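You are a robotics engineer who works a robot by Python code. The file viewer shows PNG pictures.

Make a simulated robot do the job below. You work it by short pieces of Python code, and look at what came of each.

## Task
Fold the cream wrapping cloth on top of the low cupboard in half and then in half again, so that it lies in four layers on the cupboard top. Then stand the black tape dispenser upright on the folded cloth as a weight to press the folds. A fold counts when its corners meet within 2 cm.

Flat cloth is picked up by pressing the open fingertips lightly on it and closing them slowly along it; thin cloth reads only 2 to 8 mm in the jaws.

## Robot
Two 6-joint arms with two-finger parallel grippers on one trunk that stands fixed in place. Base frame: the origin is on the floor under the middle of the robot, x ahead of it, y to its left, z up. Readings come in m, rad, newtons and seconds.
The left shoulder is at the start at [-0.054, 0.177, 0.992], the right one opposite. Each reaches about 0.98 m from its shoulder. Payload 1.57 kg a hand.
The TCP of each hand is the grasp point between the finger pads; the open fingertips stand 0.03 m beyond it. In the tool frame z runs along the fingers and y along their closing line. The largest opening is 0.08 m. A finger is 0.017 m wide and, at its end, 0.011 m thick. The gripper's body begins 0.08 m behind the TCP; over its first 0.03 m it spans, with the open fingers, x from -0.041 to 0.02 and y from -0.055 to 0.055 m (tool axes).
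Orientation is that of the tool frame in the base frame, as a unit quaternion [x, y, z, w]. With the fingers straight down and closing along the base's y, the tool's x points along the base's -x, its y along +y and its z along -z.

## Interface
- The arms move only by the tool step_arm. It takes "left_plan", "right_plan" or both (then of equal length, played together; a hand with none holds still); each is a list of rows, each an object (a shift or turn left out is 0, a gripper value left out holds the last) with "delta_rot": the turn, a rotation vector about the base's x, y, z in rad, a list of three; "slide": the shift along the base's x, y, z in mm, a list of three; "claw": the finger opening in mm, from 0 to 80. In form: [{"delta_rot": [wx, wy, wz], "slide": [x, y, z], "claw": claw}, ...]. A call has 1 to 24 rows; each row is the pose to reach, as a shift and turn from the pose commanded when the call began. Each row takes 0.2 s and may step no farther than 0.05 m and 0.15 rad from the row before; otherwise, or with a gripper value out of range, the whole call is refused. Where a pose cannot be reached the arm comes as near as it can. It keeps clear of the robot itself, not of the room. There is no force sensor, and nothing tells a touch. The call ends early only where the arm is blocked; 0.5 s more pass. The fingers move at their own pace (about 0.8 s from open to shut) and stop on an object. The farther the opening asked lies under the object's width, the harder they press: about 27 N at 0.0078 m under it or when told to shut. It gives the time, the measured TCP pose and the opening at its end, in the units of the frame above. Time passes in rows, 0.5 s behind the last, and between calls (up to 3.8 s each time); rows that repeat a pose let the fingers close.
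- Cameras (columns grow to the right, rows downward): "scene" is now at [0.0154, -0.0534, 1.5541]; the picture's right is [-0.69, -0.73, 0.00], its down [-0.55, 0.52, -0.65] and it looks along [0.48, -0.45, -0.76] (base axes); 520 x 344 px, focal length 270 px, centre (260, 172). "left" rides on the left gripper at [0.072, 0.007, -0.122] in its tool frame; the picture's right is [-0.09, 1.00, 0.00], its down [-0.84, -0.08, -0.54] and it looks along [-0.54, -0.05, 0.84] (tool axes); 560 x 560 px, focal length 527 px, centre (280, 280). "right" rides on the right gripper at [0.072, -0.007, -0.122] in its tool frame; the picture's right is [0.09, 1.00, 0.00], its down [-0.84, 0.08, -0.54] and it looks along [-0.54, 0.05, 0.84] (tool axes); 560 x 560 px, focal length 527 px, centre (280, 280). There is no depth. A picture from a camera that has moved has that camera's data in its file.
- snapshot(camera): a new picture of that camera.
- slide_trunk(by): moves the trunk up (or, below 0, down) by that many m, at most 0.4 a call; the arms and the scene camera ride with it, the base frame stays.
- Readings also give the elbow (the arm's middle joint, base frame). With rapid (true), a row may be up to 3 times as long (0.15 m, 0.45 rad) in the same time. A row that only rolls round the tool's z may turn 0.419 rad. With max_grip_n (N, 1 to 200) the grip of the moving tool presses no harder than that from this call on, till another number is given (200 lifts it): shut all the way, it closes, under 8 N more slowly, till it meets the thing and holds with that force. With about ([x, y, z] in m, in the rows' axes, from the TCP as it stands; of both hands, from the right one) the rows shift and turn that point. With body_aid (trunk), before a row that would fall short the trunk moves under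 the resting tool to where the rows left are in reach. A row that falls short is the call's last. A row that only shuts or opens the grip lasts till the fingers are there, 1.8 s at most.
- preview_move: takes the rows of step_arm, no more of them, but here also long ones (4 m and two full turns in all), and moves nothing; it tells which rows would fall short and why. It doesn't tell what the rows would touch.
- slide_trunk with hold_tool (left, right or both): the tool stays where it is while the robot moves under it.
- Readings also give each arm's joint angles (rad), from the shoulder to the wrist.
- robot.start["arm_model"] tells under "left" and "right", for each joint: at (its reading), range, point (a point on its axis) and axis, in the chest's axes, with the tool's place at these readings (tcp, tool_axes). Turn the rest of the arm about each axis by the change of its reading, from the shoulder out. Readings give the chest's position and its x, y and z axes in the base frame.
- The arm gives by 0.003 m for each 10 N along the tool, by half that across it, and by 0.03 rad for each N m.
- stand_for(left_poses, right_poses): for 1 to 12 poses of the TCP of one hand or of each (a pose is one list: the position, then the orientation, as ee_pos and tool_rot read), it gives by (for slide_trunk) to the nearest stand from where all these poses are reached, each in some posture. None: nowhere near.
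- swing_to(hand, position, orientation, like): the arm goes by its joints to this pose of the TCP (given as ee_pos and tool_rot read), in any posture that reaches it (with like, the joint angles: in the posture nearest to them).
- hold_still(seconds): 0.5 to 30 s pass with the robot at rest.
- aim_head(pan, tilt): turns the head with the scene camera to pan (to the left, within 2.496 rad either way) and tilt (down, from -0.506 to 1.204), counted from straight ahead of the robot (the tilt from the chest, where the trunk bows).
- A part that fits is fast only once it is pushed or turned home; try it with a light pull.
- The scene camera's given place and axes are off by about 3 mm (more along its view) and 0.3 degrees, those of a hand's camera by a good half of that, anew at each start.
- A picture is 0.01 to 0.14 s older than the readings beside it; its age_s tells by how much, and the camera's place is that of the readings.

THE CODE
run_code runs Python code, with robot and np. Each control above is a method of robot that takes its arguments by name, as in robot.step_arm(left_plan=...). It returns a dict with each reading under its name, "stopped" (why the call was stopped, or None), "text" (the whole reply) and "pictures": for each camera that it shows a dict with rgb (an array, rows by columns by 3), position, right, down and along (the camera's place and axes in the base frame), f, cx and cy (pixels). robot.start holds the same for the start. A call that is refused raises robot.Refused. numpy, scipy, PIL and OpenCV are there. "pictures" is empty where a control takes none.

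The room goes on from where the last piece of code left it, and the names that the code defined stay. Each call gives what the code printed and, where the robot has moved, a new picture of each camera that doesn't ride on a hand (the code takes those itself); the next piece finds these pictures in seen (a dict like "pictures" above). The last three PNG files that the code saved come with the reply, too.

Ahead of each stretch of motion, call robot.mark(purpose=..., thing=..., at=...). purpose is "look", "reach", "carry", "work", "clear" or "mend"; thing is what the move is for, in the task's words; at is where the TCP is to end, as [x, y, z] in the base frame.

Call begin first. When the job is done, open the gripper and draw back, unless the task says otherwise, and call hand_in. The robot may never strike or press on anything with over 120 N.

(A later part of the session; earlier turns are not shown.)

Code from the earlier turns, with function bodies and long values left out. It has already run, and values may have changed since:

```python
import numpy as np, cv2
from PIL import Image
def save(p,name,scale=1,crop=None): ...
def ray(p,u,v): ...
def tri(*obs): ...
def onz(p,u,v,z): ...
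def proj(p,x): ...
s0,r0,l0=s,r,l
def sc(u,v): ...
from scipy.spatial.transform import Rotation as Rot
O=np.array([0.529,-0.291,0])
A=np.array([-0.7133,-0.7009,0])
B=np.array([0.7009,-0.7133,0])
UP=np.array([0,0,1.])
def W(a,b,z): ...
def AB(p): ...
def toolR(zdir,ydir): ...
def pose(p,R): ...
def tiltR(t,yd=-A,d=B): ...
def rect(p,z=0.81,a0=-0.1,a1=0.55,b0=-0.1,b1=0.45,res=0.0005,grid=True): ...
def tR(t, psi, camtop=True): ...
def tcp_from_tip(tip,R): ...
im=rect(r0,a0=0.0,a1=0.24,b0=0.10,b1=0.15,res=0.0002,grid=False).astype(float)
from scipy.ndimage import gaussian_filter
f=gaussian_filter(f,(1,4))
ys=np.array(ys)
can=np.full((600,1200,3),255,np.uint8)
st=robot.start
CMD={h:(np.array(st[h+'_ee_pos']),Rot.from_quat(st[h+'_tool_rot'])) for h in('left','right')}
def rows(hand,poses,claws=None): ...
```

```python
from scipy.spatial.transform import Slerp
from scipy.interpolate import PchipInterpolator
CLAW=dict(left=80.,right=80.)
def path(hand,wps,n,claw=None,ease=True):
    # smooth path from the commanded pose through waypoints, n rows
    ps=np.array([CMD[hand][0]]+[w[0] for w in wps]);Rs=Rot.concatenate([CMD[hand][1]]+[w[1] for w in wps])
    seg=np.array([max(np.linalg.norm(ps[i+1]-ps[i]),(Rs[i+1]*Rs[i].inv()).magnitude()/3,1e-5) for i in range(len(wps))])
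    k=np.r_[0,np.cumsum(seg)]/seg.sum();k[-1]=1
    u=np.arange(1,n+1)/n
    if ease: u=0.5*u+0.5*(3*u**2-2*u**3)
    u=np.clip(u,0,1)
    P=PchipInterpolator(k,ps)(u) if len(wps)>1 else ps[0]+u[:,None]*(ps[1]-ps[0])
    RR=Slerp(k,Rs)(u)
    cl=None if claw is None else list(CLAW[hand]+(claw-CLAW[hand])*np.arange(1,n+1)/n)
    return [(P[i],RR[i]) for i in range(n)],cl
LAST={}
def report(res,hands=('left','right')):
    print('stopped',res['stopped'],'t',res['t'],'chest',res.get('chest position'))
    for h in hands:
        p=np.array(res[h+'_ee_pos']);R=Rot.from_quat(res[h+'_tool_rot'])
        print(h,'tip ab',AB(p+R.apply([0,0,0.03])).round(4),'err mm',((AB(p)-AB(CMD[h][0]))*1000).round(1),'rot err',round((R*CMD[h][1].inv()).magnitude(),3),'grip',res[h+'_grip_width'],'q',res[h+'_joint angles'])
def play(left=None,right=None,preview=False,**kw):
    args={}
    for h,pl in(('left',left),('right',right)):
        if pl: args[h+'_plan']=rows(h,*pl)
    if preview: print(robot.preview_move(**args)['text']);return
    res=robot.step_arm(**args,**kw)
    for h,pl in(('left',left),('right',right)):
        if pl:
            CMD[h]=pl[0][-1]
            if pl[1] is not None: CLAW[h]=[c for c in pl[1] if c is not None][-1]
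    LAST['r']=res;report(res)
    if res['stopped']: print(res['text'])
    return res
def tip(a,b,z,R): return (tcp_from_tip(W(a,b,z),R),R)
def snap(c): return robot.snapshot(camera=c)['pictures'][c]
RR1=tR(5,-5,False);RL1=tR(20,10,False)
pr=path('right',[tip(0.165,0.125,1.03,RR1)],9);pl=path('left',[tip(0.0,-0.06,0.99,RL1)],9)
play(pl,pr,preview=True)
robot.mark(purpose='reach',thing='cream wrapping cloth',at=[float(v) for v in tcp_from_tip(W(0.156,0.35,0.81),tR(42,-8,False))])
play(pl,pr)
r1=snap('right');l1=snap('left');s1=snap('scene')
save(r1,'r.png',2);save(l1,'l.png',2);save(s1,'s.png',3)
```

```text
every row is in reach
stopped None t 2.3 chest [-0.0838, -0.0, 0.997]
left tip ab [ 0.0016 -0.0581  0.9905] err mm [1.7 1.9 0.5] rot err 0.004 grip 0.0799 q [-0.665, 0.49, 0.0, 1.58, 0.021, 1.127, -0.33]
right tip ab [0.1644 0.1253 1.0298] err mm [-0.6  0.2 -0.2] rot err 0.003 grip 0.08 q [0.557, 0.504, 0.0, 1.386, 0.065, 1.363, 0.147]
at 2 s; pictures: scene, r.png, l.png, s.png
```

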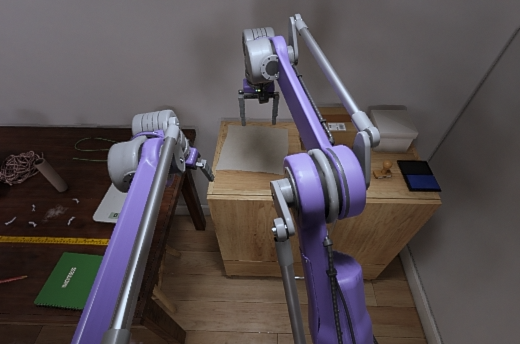

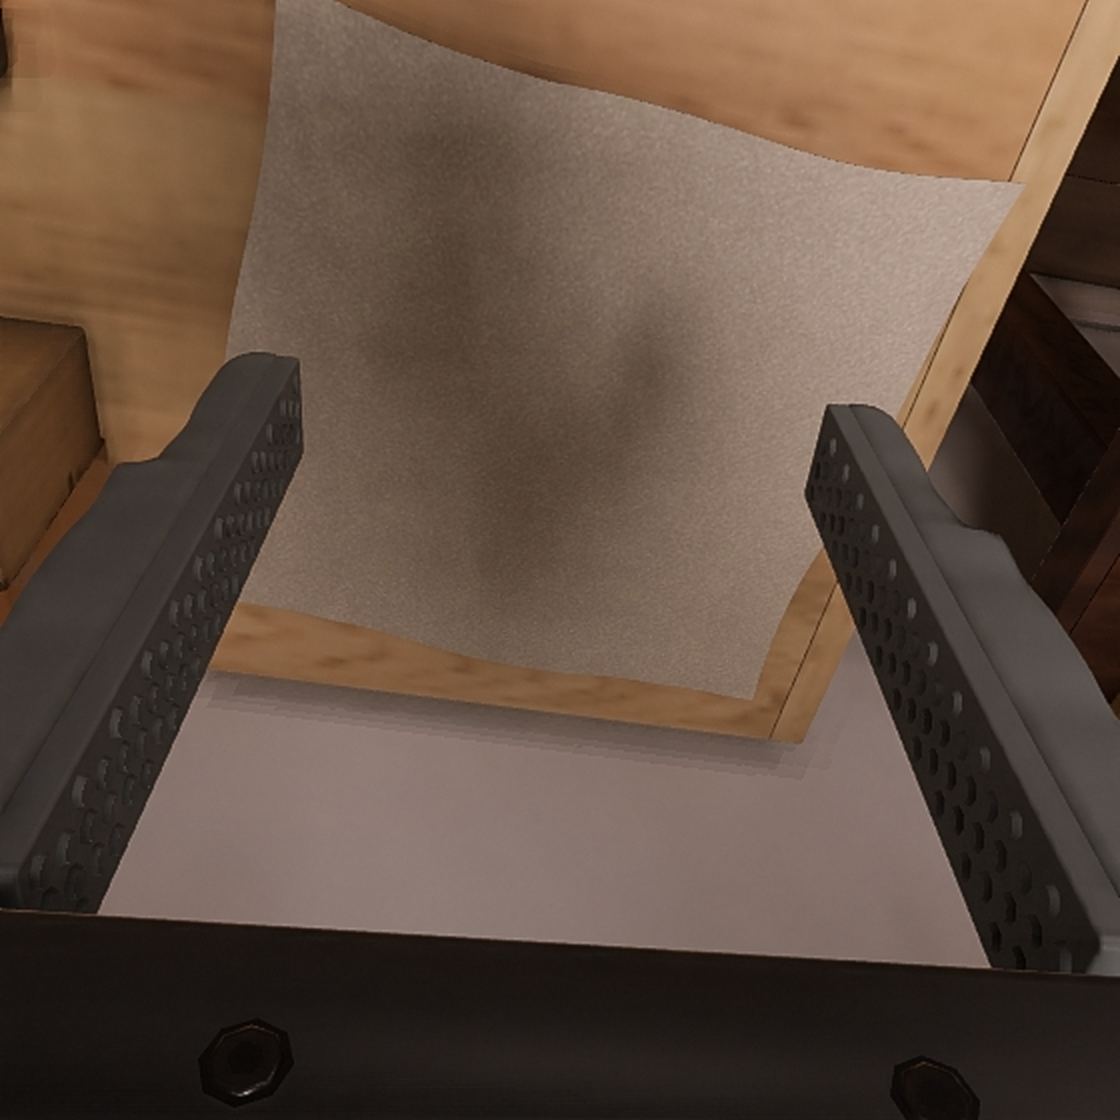

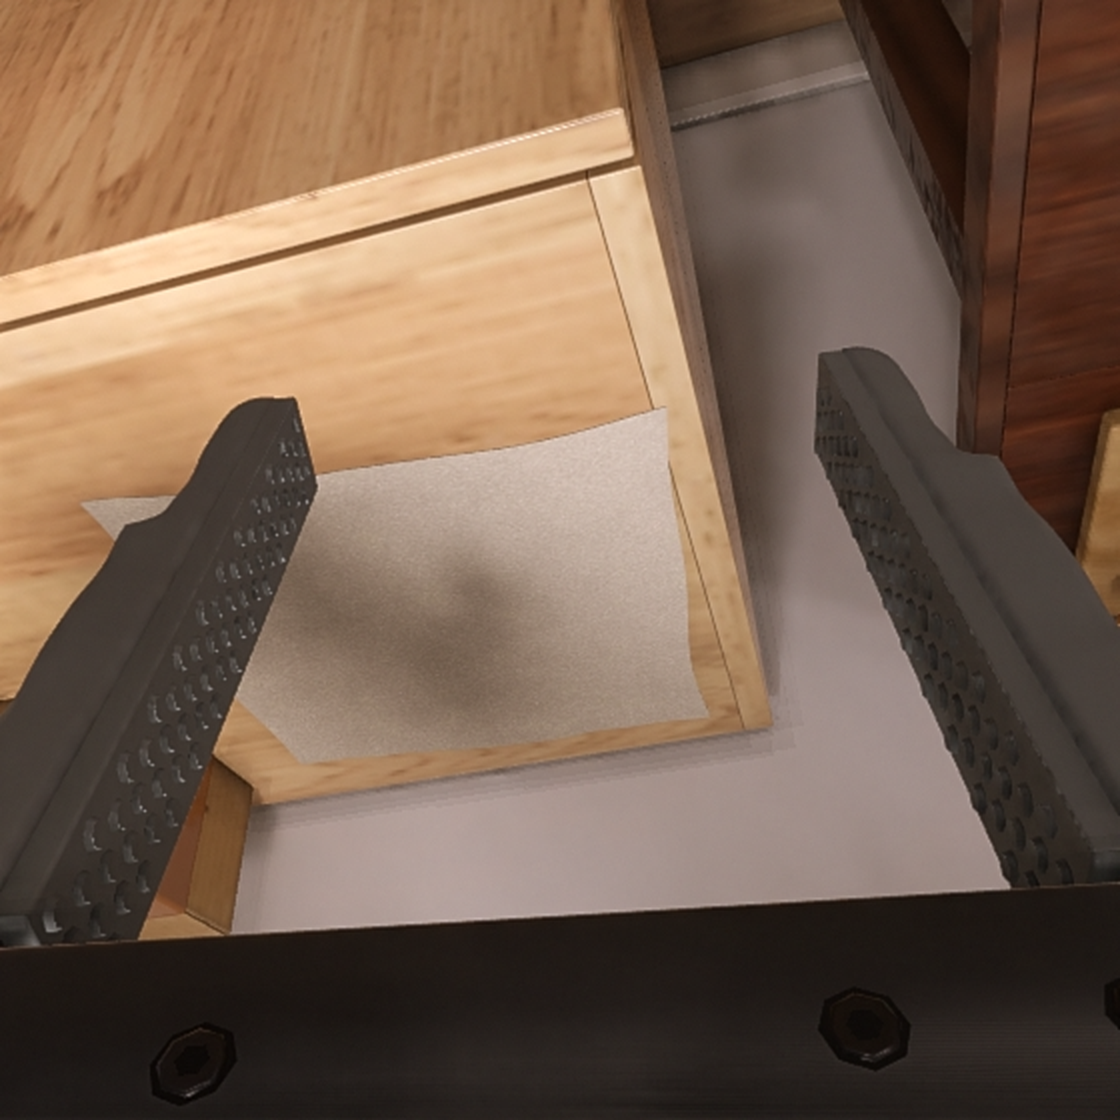

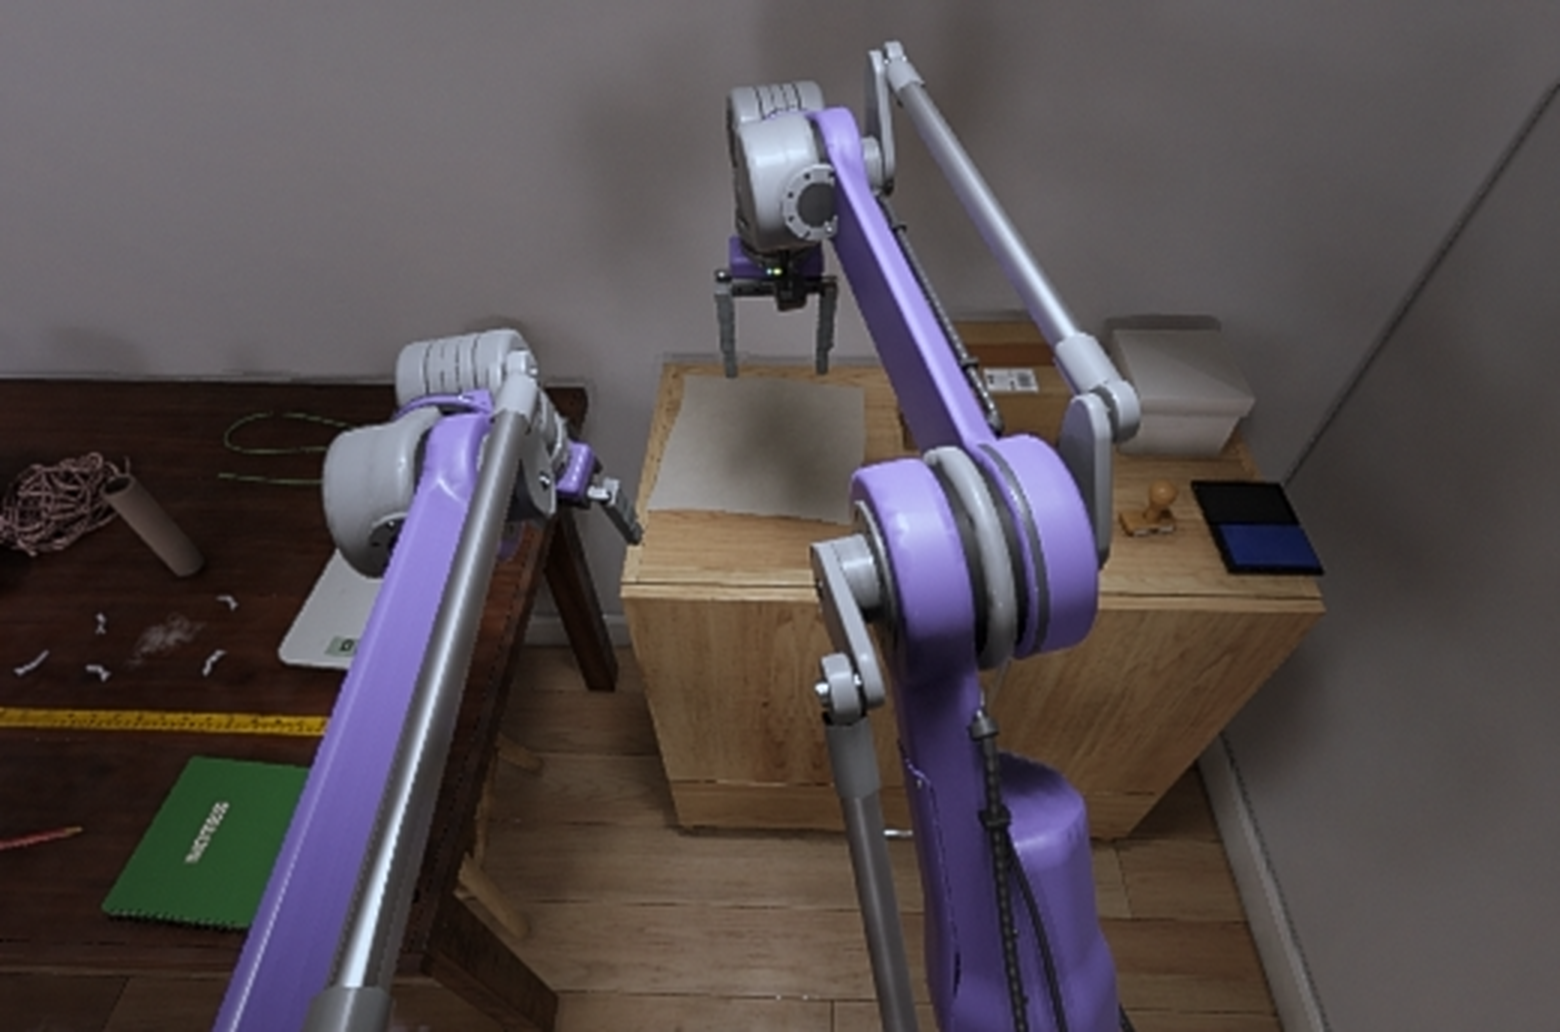

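```python
def T(*o):
    x,e=tri(*o);return AB(x).round(4),e
print('NL',T((r0,300.5,420),(r1,1025/2,184/2),(l1,666/2,407/2)))
print('NL rr',T((r0,300.5,420),(r1,1025/2,184/2)))
print('NL rl',T((l1,666/2,407/2),(r1,1025/2,184/2)))
print('FL',T((r1,753/2,699/2),(l1,707/2,717/2)))
print('cup FL',T((r1,803/2,743/2),(l1,772/2,727/2)))
print('cup NL',T((r0,796/2,751/2),(l1,640/2,166/2)))
print('seam',T((r0,776/2,733/2),(l1,588/2,175/2)))
for z in (0.803,0.806,0.809):
    print(z,[AB(onz(l1,u/2,v/2,z))[:2].round(4) for u,v in((666,407),(81,502),(301,763),(707,717))])
Image.fromarray(rect(r1,z=0.806,a0=-0.05,a1=0.45,b0=-0.03)).save('a.png');Image.fromarray(rect(l1,z=0.806,a0=-0.05,a1=0.45,b0=-0.03)).save('b.png');Image.fromarray(rect(r0,z=0.806,a0=-0.05,a1=0.45,b0=-0.03)).save('c.png')
```

```text
NL (array([-3.000e-04,  1.312e-01,  8.017e-01]), [0.0005, 0.0018, 0.0016])
NL rr (array([-0.0033,  0.1332,  0.7983]), [0.0007, 0.0007])
NL rl (array([-4.000e-04,  1.307e-01,  8.023e-01]), [0.0017, 0.0017])
FL (array([0.0218, 0.3869, 0.8067]), [0.0022, 0.0022])
cup FL (array([-0.0137,  0.4151,  0.8047]), [0.0017, 0.0017])
cup NL (array([-0.0107,  0.0218,  0.8008]), [0.0005, 0.0005])
seam (array([0.006 , 0.0216, 0.801 ]), [0.0017, 0.0017])
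0.803 [array([0.0007, 0.1284]), array([0.2561, 0.1112]), array([0.2773, 0.3685]), array([0.0236, 0.3902])]
0.806 [array([0.0004, 0.1254]), array([0.2533, 0.1084]), array([0.2744, 0.3631]), array([0.0231, 0.3846])]
0.809 [array([1.000e-04, 1.224e-01]), array([0.2505, 0.1056]), array([0.2714, 0.3578]), array([0.0226, 0.379 ])]
at 2 s; pictures: a.png, b.png, c.png
```

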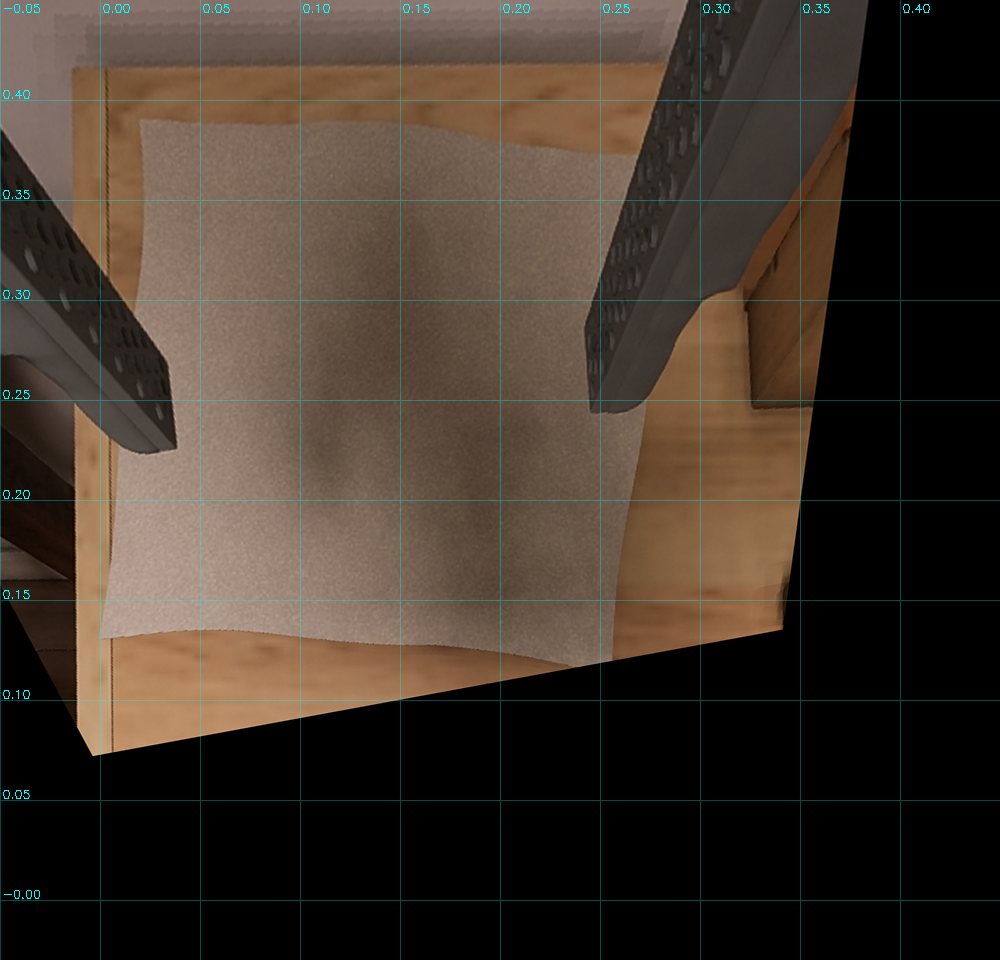

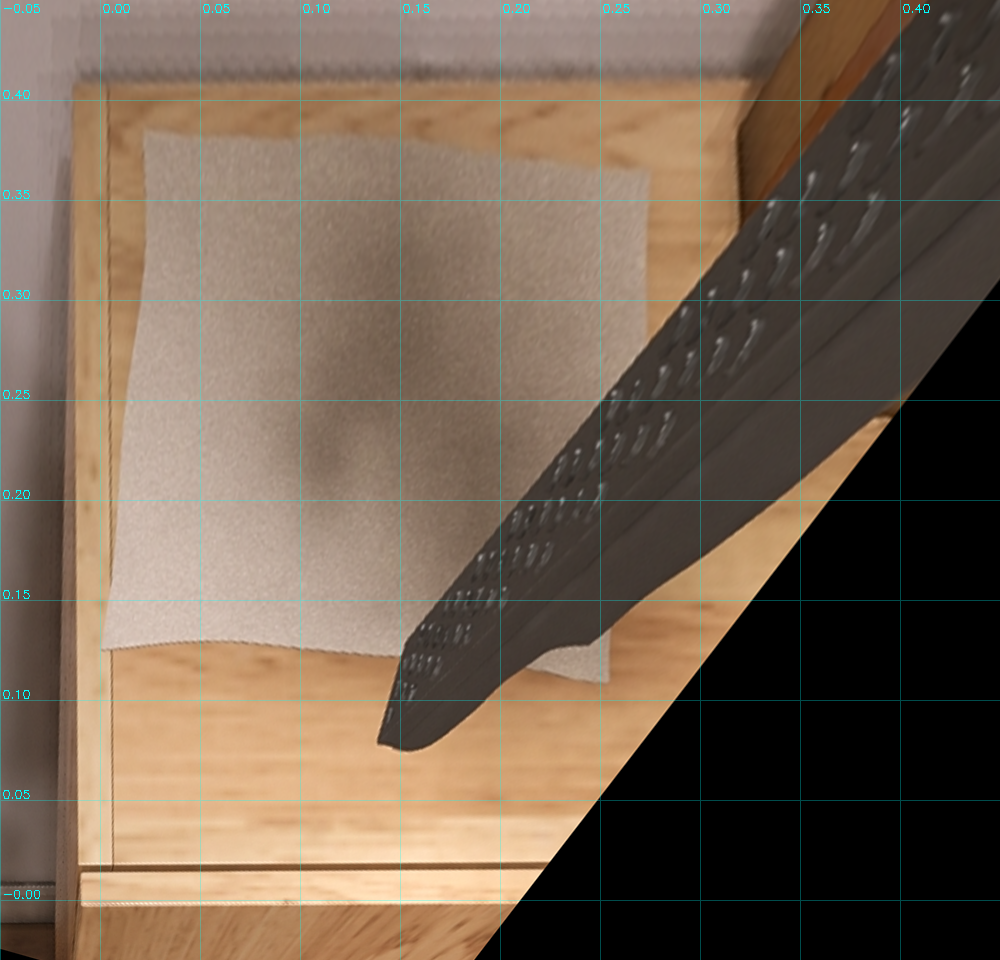

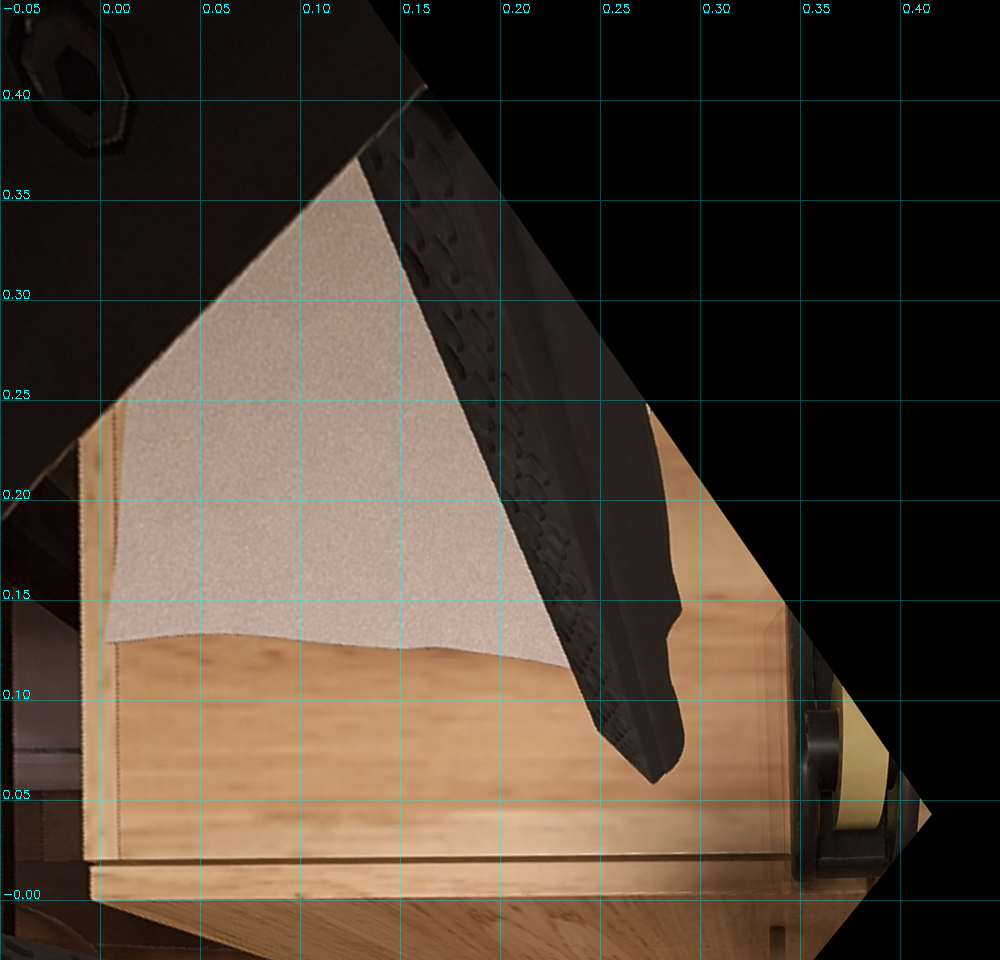

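```python
ZT=0.802
RL=tR(50,12,False);RR=tR(42,-8,False)
for da in (0,0.02,0.04,0.06,0.08,0.12):
    L=[tip(0.13+da,0.15,0.9,RL),tip(0.13+da,0.15,0.81,RL)]
    Rr=[tip(0.148,0.36,0.9,RR),tip(0.148,0.36,0.81,RR)]
    print(da,robot.preview_move(left_plan=rows('left',L),right_plan=rows('right',Rr))['text'])
res=LAST['r']
for h in('left','right'):
    e=np.array(res[h+'_elbow']);p=np.array(res[h+'_ee_pos']);R=Rot.from_quat(res[h+'_tool_rot']);w=p-R.apply([0,0,0.222])
    print(h,'elbow',AB(e).round(3),proj(s1,e)*3,'wrist',AB(w).round(3),proj(s1,w)*3,'depth',(e-s1['position'])@s1['along'],(w-s1['position'])@s1['along'])
for h,p in(('left',l1),('right',r1)):
    P=np.array(res[h+'_ee_pos']);R=Rot.from_quat(res[h+'_tool_rot'])
    print(h,[(x,y,(proj(p,P+R.apply([x,y,0.03]))*2).round(0)) for x in(-0.0085,0.0085) for y in(-0.04,0.04)])
```

```text
0 every row is in reach
0.02 every row is in reach
0.04 every row is in reach
0.06 every row is in reach
0.08 every row is in reach
0.12 right hand would fall short: row 1 (row 1: the arm would meet the other arm; short by 0.031 m and 0.07 rad; another posture of the arm reaches the last pose; with body_aid the robot looks for a place from which the rows are in reach)
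left elbow [ 0.038 -0.551  1.276] [ 120.42060482 1302.47490392] wrist [-0.013 -0.142  1.228] [461.9818088  379.70392875] depth 0.19987082 0.5051082152511454
right elbow [ 0.265 -0.301  1.269] [943.77094269 551.08825097] wrist [0.167 0.103 1.281] [766.97915357 123.93223208] depth 0.36286680999999993 0.6207965225965105
left [(-0.0085, -0.04, array([321., 499.])), (-0.0085, 0.04, array([812., 460.])), (0.0085, -0.04, array([297., 404.])), (0.0085, 0.04, array([816., 360.]))]
right [(-0.0085, -0.04, array([298., 454.])), (-0.0085, 0.04, array([788., 494.])), (0.0085, -0.04, array([293., 354.])), (0.0085, 0.04, array([811., 399.]))]
at 2 s; pictures: scene
```

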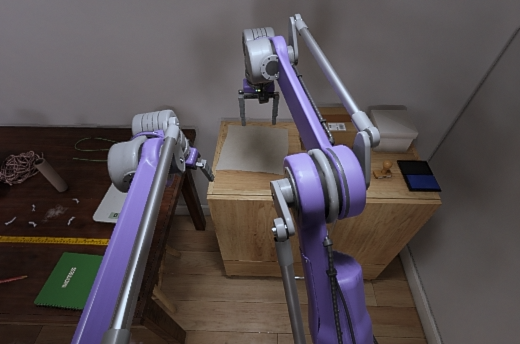

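```python
RL=tR(50,7,False);RR=tR(43,2,False)
for da in (0,0.03,0.05):
    L=[tip(0.13+da,0.15,0.9,RL),tip(0.13+da,0.15,0.81,RL),tip(0.13+da,0.15,0.96,RL)]
    Rr=[tip(0.148,0.365,0.9,RR),tip(0.148,0.365,0.81,RR),tip(0.148,0.365,0.96,RR)]
    print(da,robot.preview_move(left_plan=rows('left',L),right_plan=rows('right',Rr))['text'])
pl=path('left',[tip(0.10,0.10,0.90,tR(44,8,False)),tip(0.130,0.15,0.835,RL)],12,claw=60)
pr=path('right',[tip(0.152,0.32,0.91,tR(36,1,False)),tip(0.148,0.365,0.835,RR)],12,claw=60)
play(pl,pr,preview=True)
```

```text
0 every row is in reach
0.03 left hand would fall short: row 3 (row 3: the arm would meet the other arm; short by 0.005 m and 0.0 rad; another posture of the arm reaches the last pose; with body_aid the robot looks for a place from which the rows are in reach)
0.05 left hand would fall short: row 3 (row 3: the arm would meet the other arm; short by 0.075 m and 0.0 rad; another posture of the arm reaches the last pose; with body_aid the robot looks for a place from which the rows are in reach)
right hand would fall short: row 1 (row 1: the arm would meet the other arm; short by 0.005 m and 0.017 rad; another posture of the arm reaches the last pose; with body_aid the robot looks for a place from which the rows are in reach)
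every row is in reach
at 2 s; pictures: scene
```

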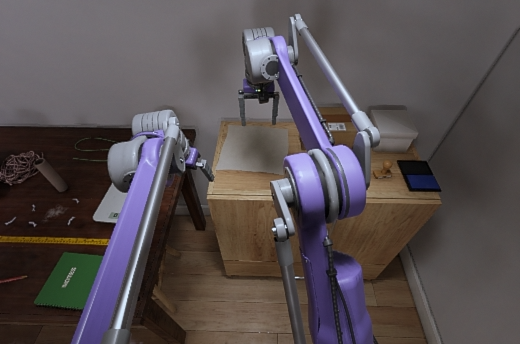

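```python
RL=tR(50,10,False);RR=tR(43,-1,False)
def rollb(R,deg,psi=4.7):
    ax=np.cos(np.radians(psi))*B+np.sin(np.radians(psi))*A
    return Rot.from_rotvec(ax*np.radians(deg))*R
print('roll -25 z:',(AB(O+rollb(RL,-25).apply([0,0,1]))).round(2))
for da in (0,0.015,0.03):
    L=[tip(0.13+da,0.15,0.9,RL),tip(0.13+da,0.15,0.81,RL),tip(0.16+da,0.11,0.87,RL),tip(0.20+da,0.07,0.92,RL),tip(0.15+da,0.07,0.88,rollb(RL,-15)),tip(0.085+da,0.07,0.822,rollb(RL,-30))]
    Rr=[tip(0.148,0.365,0.9,RR),tip(0.148,0.365,0.81,RR),tip(0.178,0.325,0.87,RR),tip(0.218,0.285,0.92,RR),tip(0.168,0.285,0.88,rollb(RR,-15)),tip(0.103,0.285,0.822,rollb(RR,-30))]
    print(da,robot.preview_move(left_plan=rows('left',L),right_plan=rows('right',Rr))['text'])
```

```text
roll -25 z: [ 0.4   0.73 -0.55]
0 every row is in reach
0.015 every row is in reach
0.03 every row is in reach
at 2 s; pictures: scene
```

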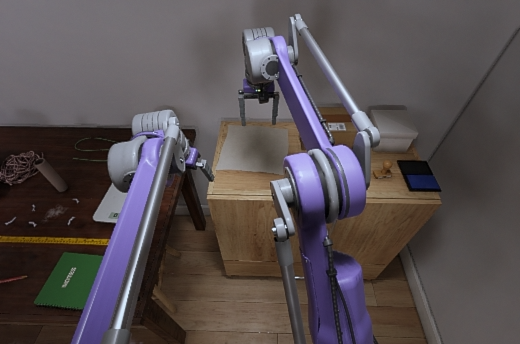

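```python
pl=path('left',[tip(0.10,0.10,0.90,tR(44,10,False)),tip(0.130,0.15,0.833,RL)],12,claw=60)
pr=path('right',[tip(0.152,0.32,0.91,tR(36,-2,False)),tip(0.148,0.365,0.833,RR)],12,claw=60)
play(pl,pr)
r2=snap('right');l2=snap('left');s2=snap('scene')
def savef(p,name,scale=2): Image.fromarray(p['rgb'][::-1,::-1]).resize((int(560*scale),int(560*scale)),Image.LANCZOS).save(name)
save(r2,'r.png',2);save(l2,'l.png',2);save(s2,'s.png',5,(160,60,400,240))
```

```text
stopped None t 5.7 chest [-0.0838, 0.0002, 0.9971]
left tip ab [0.13   0.1508 0.8319] err mm [ 0.1  0.8 -1. ] rot err 0.005 grip 0.0599 q [-0.812, 1.063, 0.0, 1.88, 0.093, 0.62, -0.258]
right tip ab [0.1476 0.3658 0.8335] err mm [-0.3  0.7  0.5] rot err 0.003 grip 0.0593 q [0.538, 1.021, 0.0, 1.794, -0.168, 0.726, 0.353]
at 6 s; pictures: scene, r.png, l.png, s.png
```

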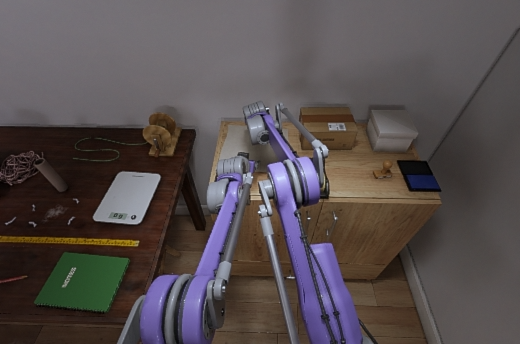

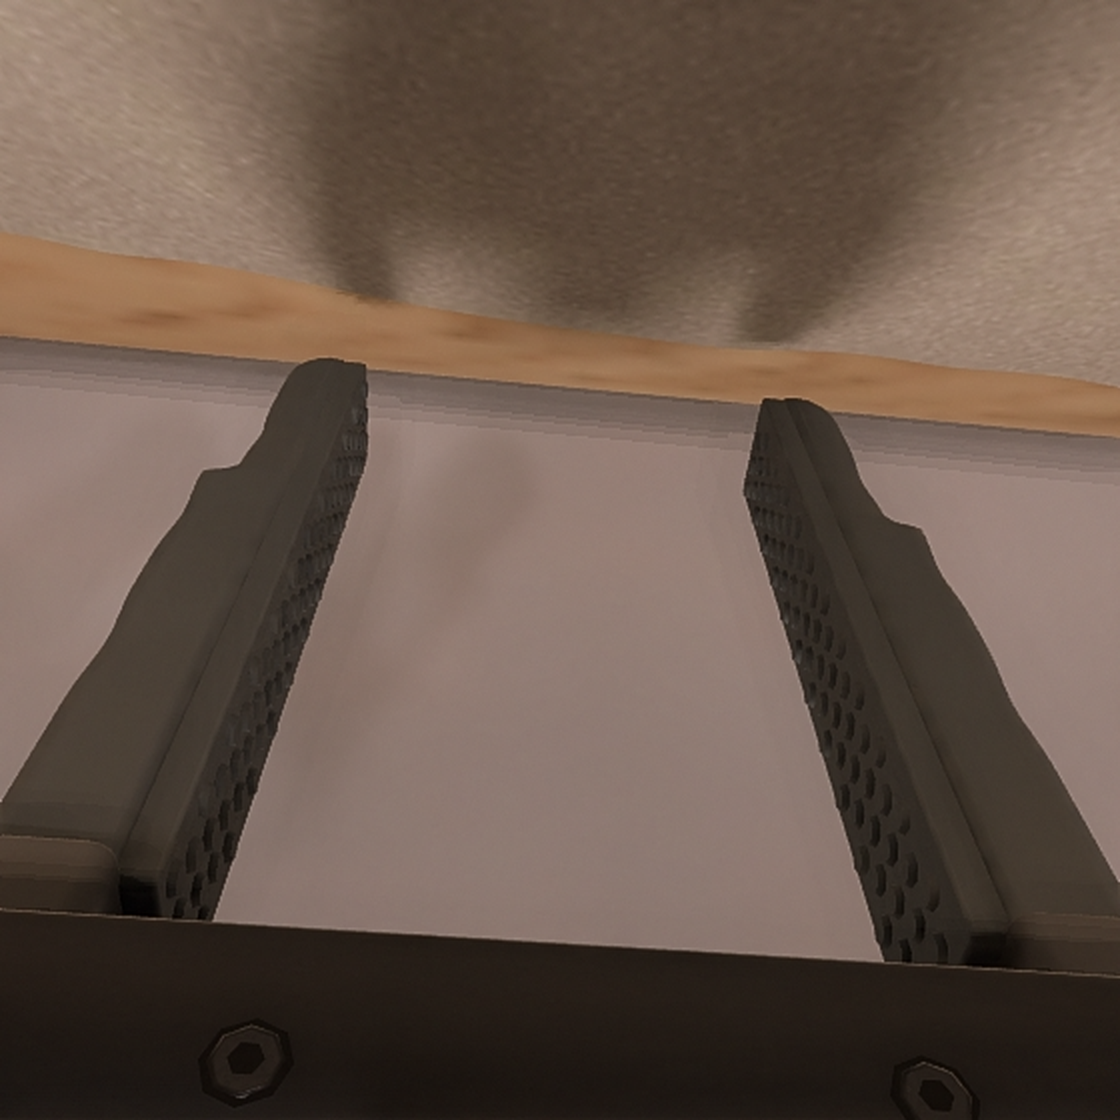

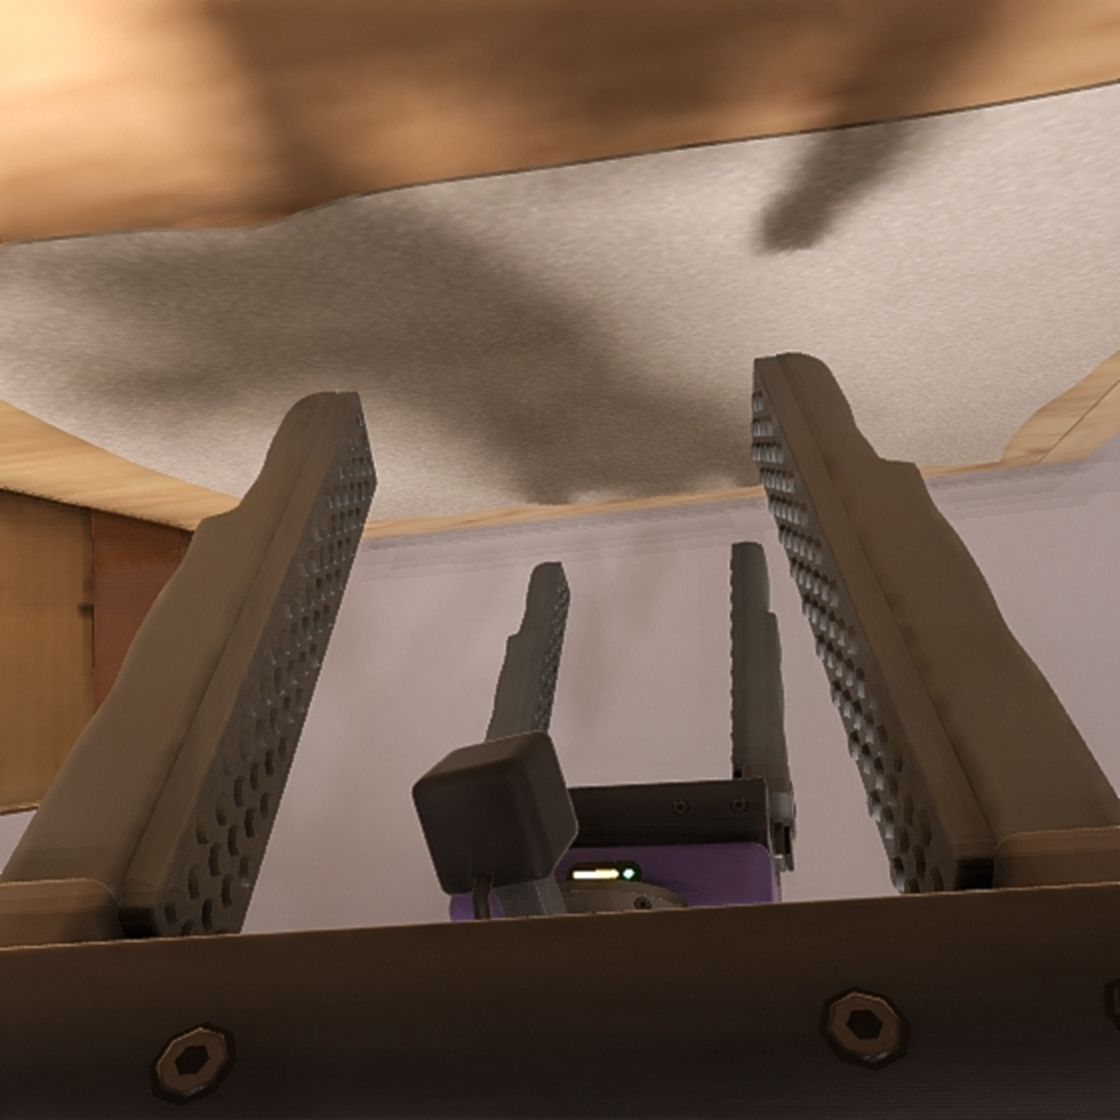

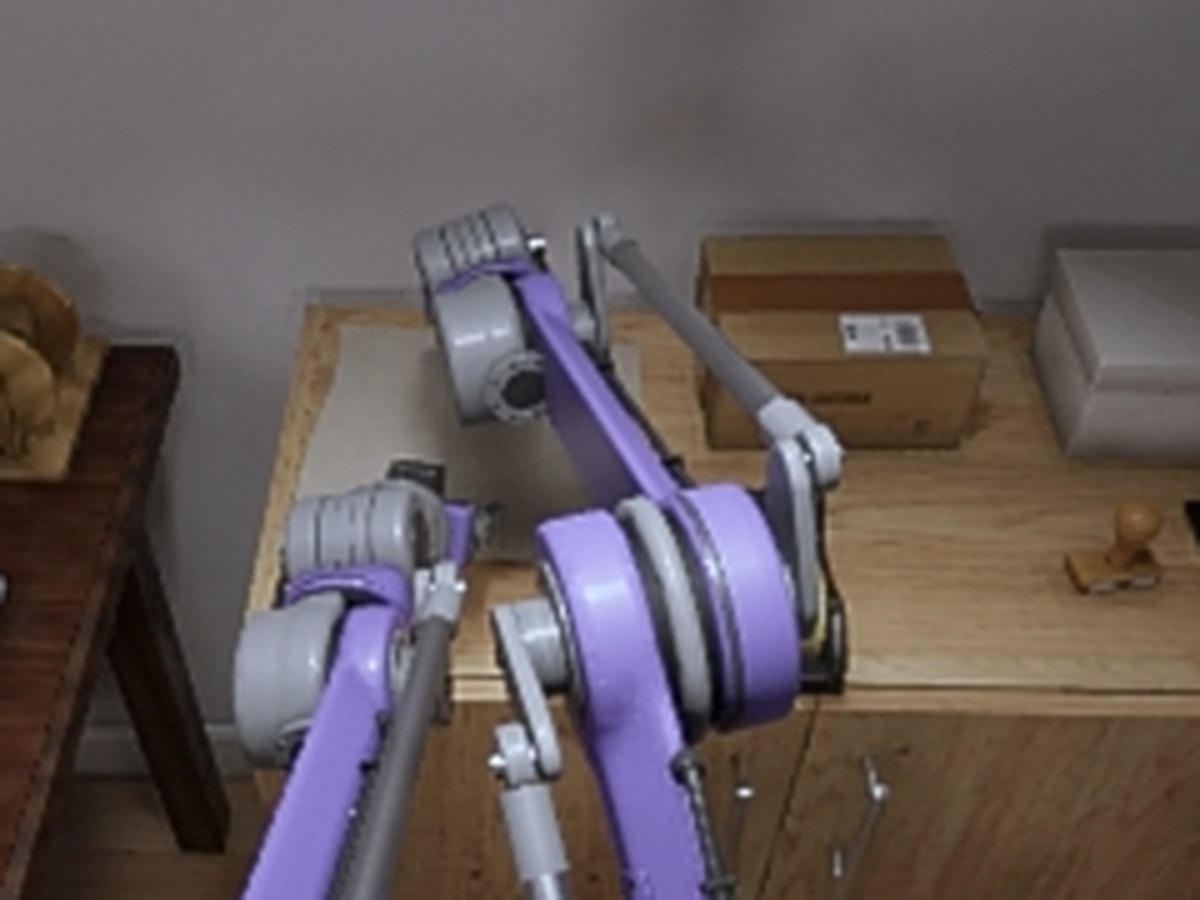

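```python
def atb(p,u,v,b):
    o,d=ray(p,u/2,v/2);t=(b-(o-O)@B)/(d@B);return AB(o+t*d).round(4)
print('cam',AB(l2['position']).round(3),AB(r2['position']).round(3))
print('near edge',atb(l2,560,168,0.128),atb(l2,900,119,0.133))
print('far edge',atb(r2,560,326,0.388),'cup back',atb(r2,560,383,0.418),atb(l2,600,517,0.418))
print('FL',T((r1,753/2,699/2),(l2,1001/2,461/2)))
for z in(0.800,0.802,0.804): print(z,AB(onz(r2,280,163,z)).round(3),AB(onz(r2,280,191.5,z)).round(3),AB(onz(l2,280,84,z)).round(3))
```

```text
cam [ 0.095 -0.008  0.875] [0.156 0.21  0.893]
near edge [0.1222 0.128  0.802 ] [0.0764 0.133  0.8014]
far edge [0.1466 0.388  0.8034] cup back [0.1441 0.418  0.8016] [0.1738 0.418  0.8011]
FL (array([0.0192, 0.3938, 0.8015]), [0.0015, 0.0015])
0.8 [0.146 0.395 0.8  ] [0.144 0.422 0.8  ] [0.123 0.132 0.8  ]
0.802 [0.146 0.391 0.802] [0.144 0.417 0.802] [0.122 0.128 0.802]
0.804 [0.147 0.387 0.804] [0.144 0.412 0.804] [0.122 0.124 0.804]
at 6 s; pictures: none, as the robot has not moved
```

```python
pl=path('left',[tip(0.130,0.151,0.807,RL)],5)
pr=path('right',[tip(0.148,0.367,0.805,RR)],5)
play(pl,pr)
def both(name='h.png',flip=True,scale=1.25):
    global rr,ll
    rr=snap('right');ll=snap('left')
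    im=np.hstack([p['rgb'][::-1,::-1] if flip else p['rgb'] for p in(ll,rr)])
    Image.fromarray(im).resize((int(im.shape[1]*scale),int(im.shape[0]*scale)),Image.LANCZOS).save(name)
both()
```

```text
stopped None t 7.0 chest [-0.0843, 0.0007, 0.9971]
left tip ab [0.1294 0.1497 0.8074] err mm [-0.6 -1.3  0.5] rot err 0.005 grip 0.0599 q [-0.808, 1.107, 0.0, 1.92, 0.098, 0.618, -0.265]
right tip ab [0.1478 0.3675 0.8073] err mm [-0.1  0.3  2.2] rot err 0.007 grip 0.0593 q [0.536, 1.063, 0.0, 1.841, -0.169, 0.723, 0.358]
at 7 s; pictures: scene, h.png
```

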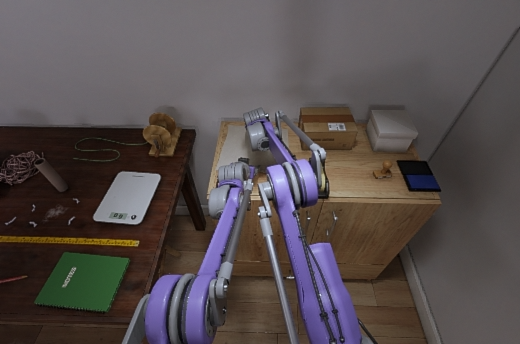

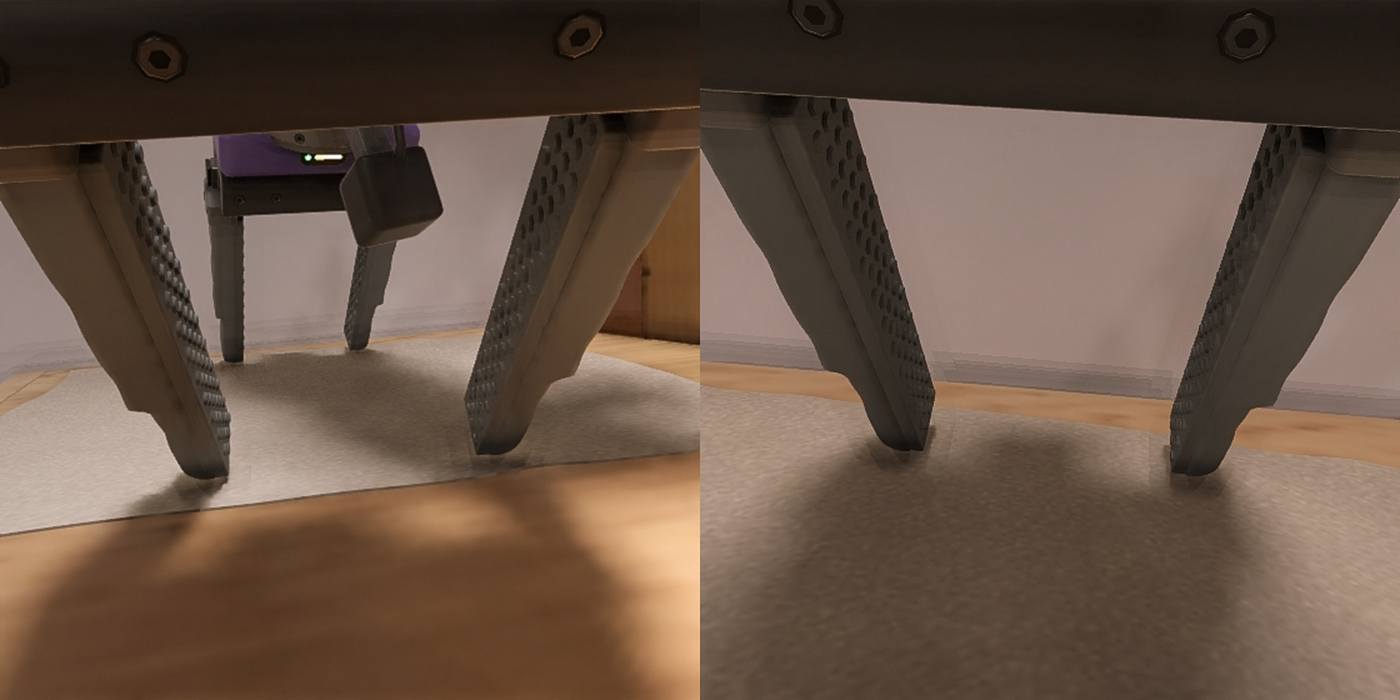

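```python
robot.mark(purpose='work',thing='cream wrapping cloth',at=[float(v) for v in CMD['right'][0]])
pl=path('left',[tip(0.130,0.151,0.8063,RL)],12,claw=0)
pr=path('right',[tip(0.148,0.367,0.8047,RR)],12,claw=0)
play(pl,pr)
both()
```

```text
stopped None t 11.9 chest [-0.0843, -0.0005, 0.9967]
left tip ab [0.1304 0.1518 0.808 ] err mm [0.5 0.8 1.7] rot err 0.002 grip 0.0021 q [-0.808, 1.107, 0.0, 1.922, 0.101, 0.616, -0.267]
right tip ab [0.1471 0.3657 0.8061] err mm [-0.8 -1.4  1.3] rot err 0.006 grip 0.0022 q [0.534, 1.065, 0.0, 1.838, -0.169, 0.723, 0.361]
at 12 s; pictures: scene, h.png
```

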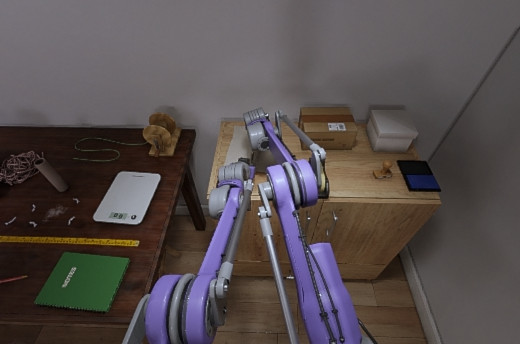

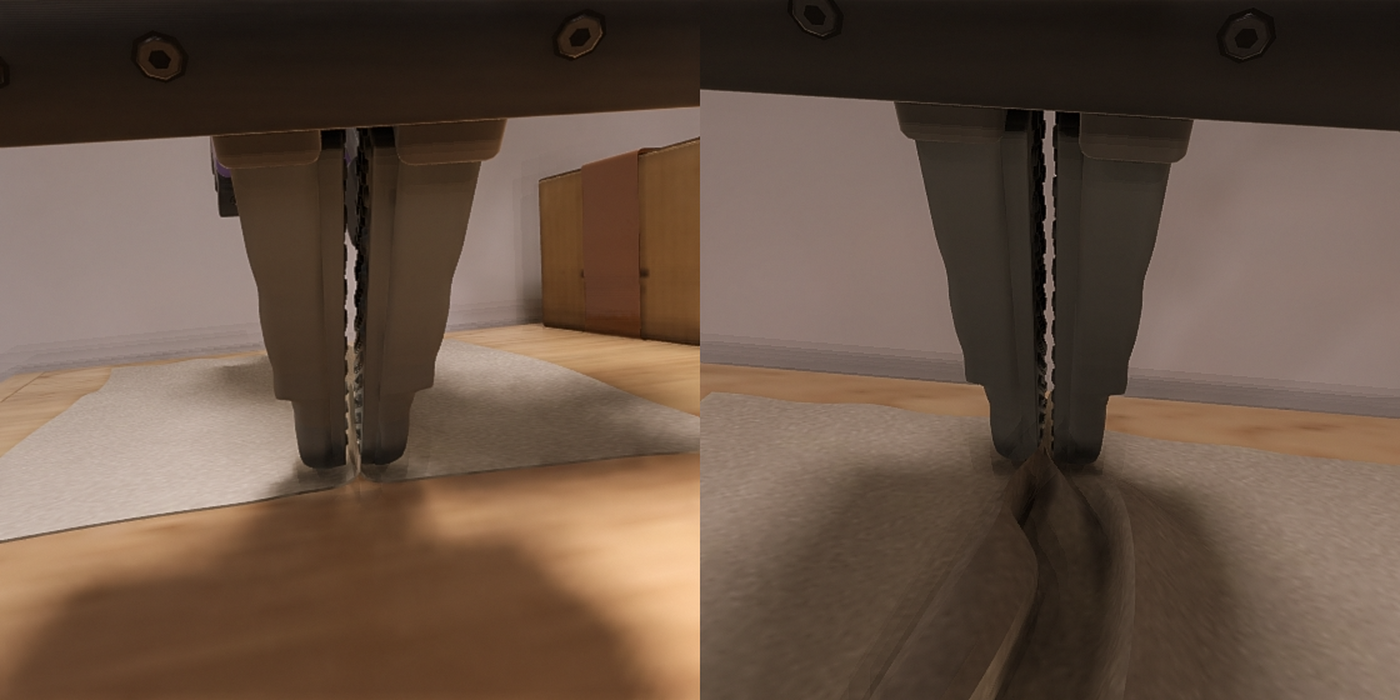

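```python
def zoom(p,name,box,scale=5):
    im=Image.fromarray(p['rgb'][::-1,::-1]).crop(box);im=im.resize((im.width*scale,im.height*scale),Image.LANCZOS)
    a=np.array(im).astype(float);a=(255*(a/255)**0.7).astype(np.uint8);Image.fromarray(a).save(name)
zoom(ll,'a.png',(200,240,370,420),6);zoom(rr,'b.png',(160,280,400,560),4)
s3=snap('scene')
Image.fromarray(np.hstack([rect(ll,z=ZT,a0=-0.05,a1=0.35,b0=0.05,res=0.0006),rect(s3,z=ZT,a0=-0.05,a1=0.35,b0=0.05,res=0.0006)])).save('c.png')
```

```text
at 12 s; pictures: a.png, b.png, c.png
```

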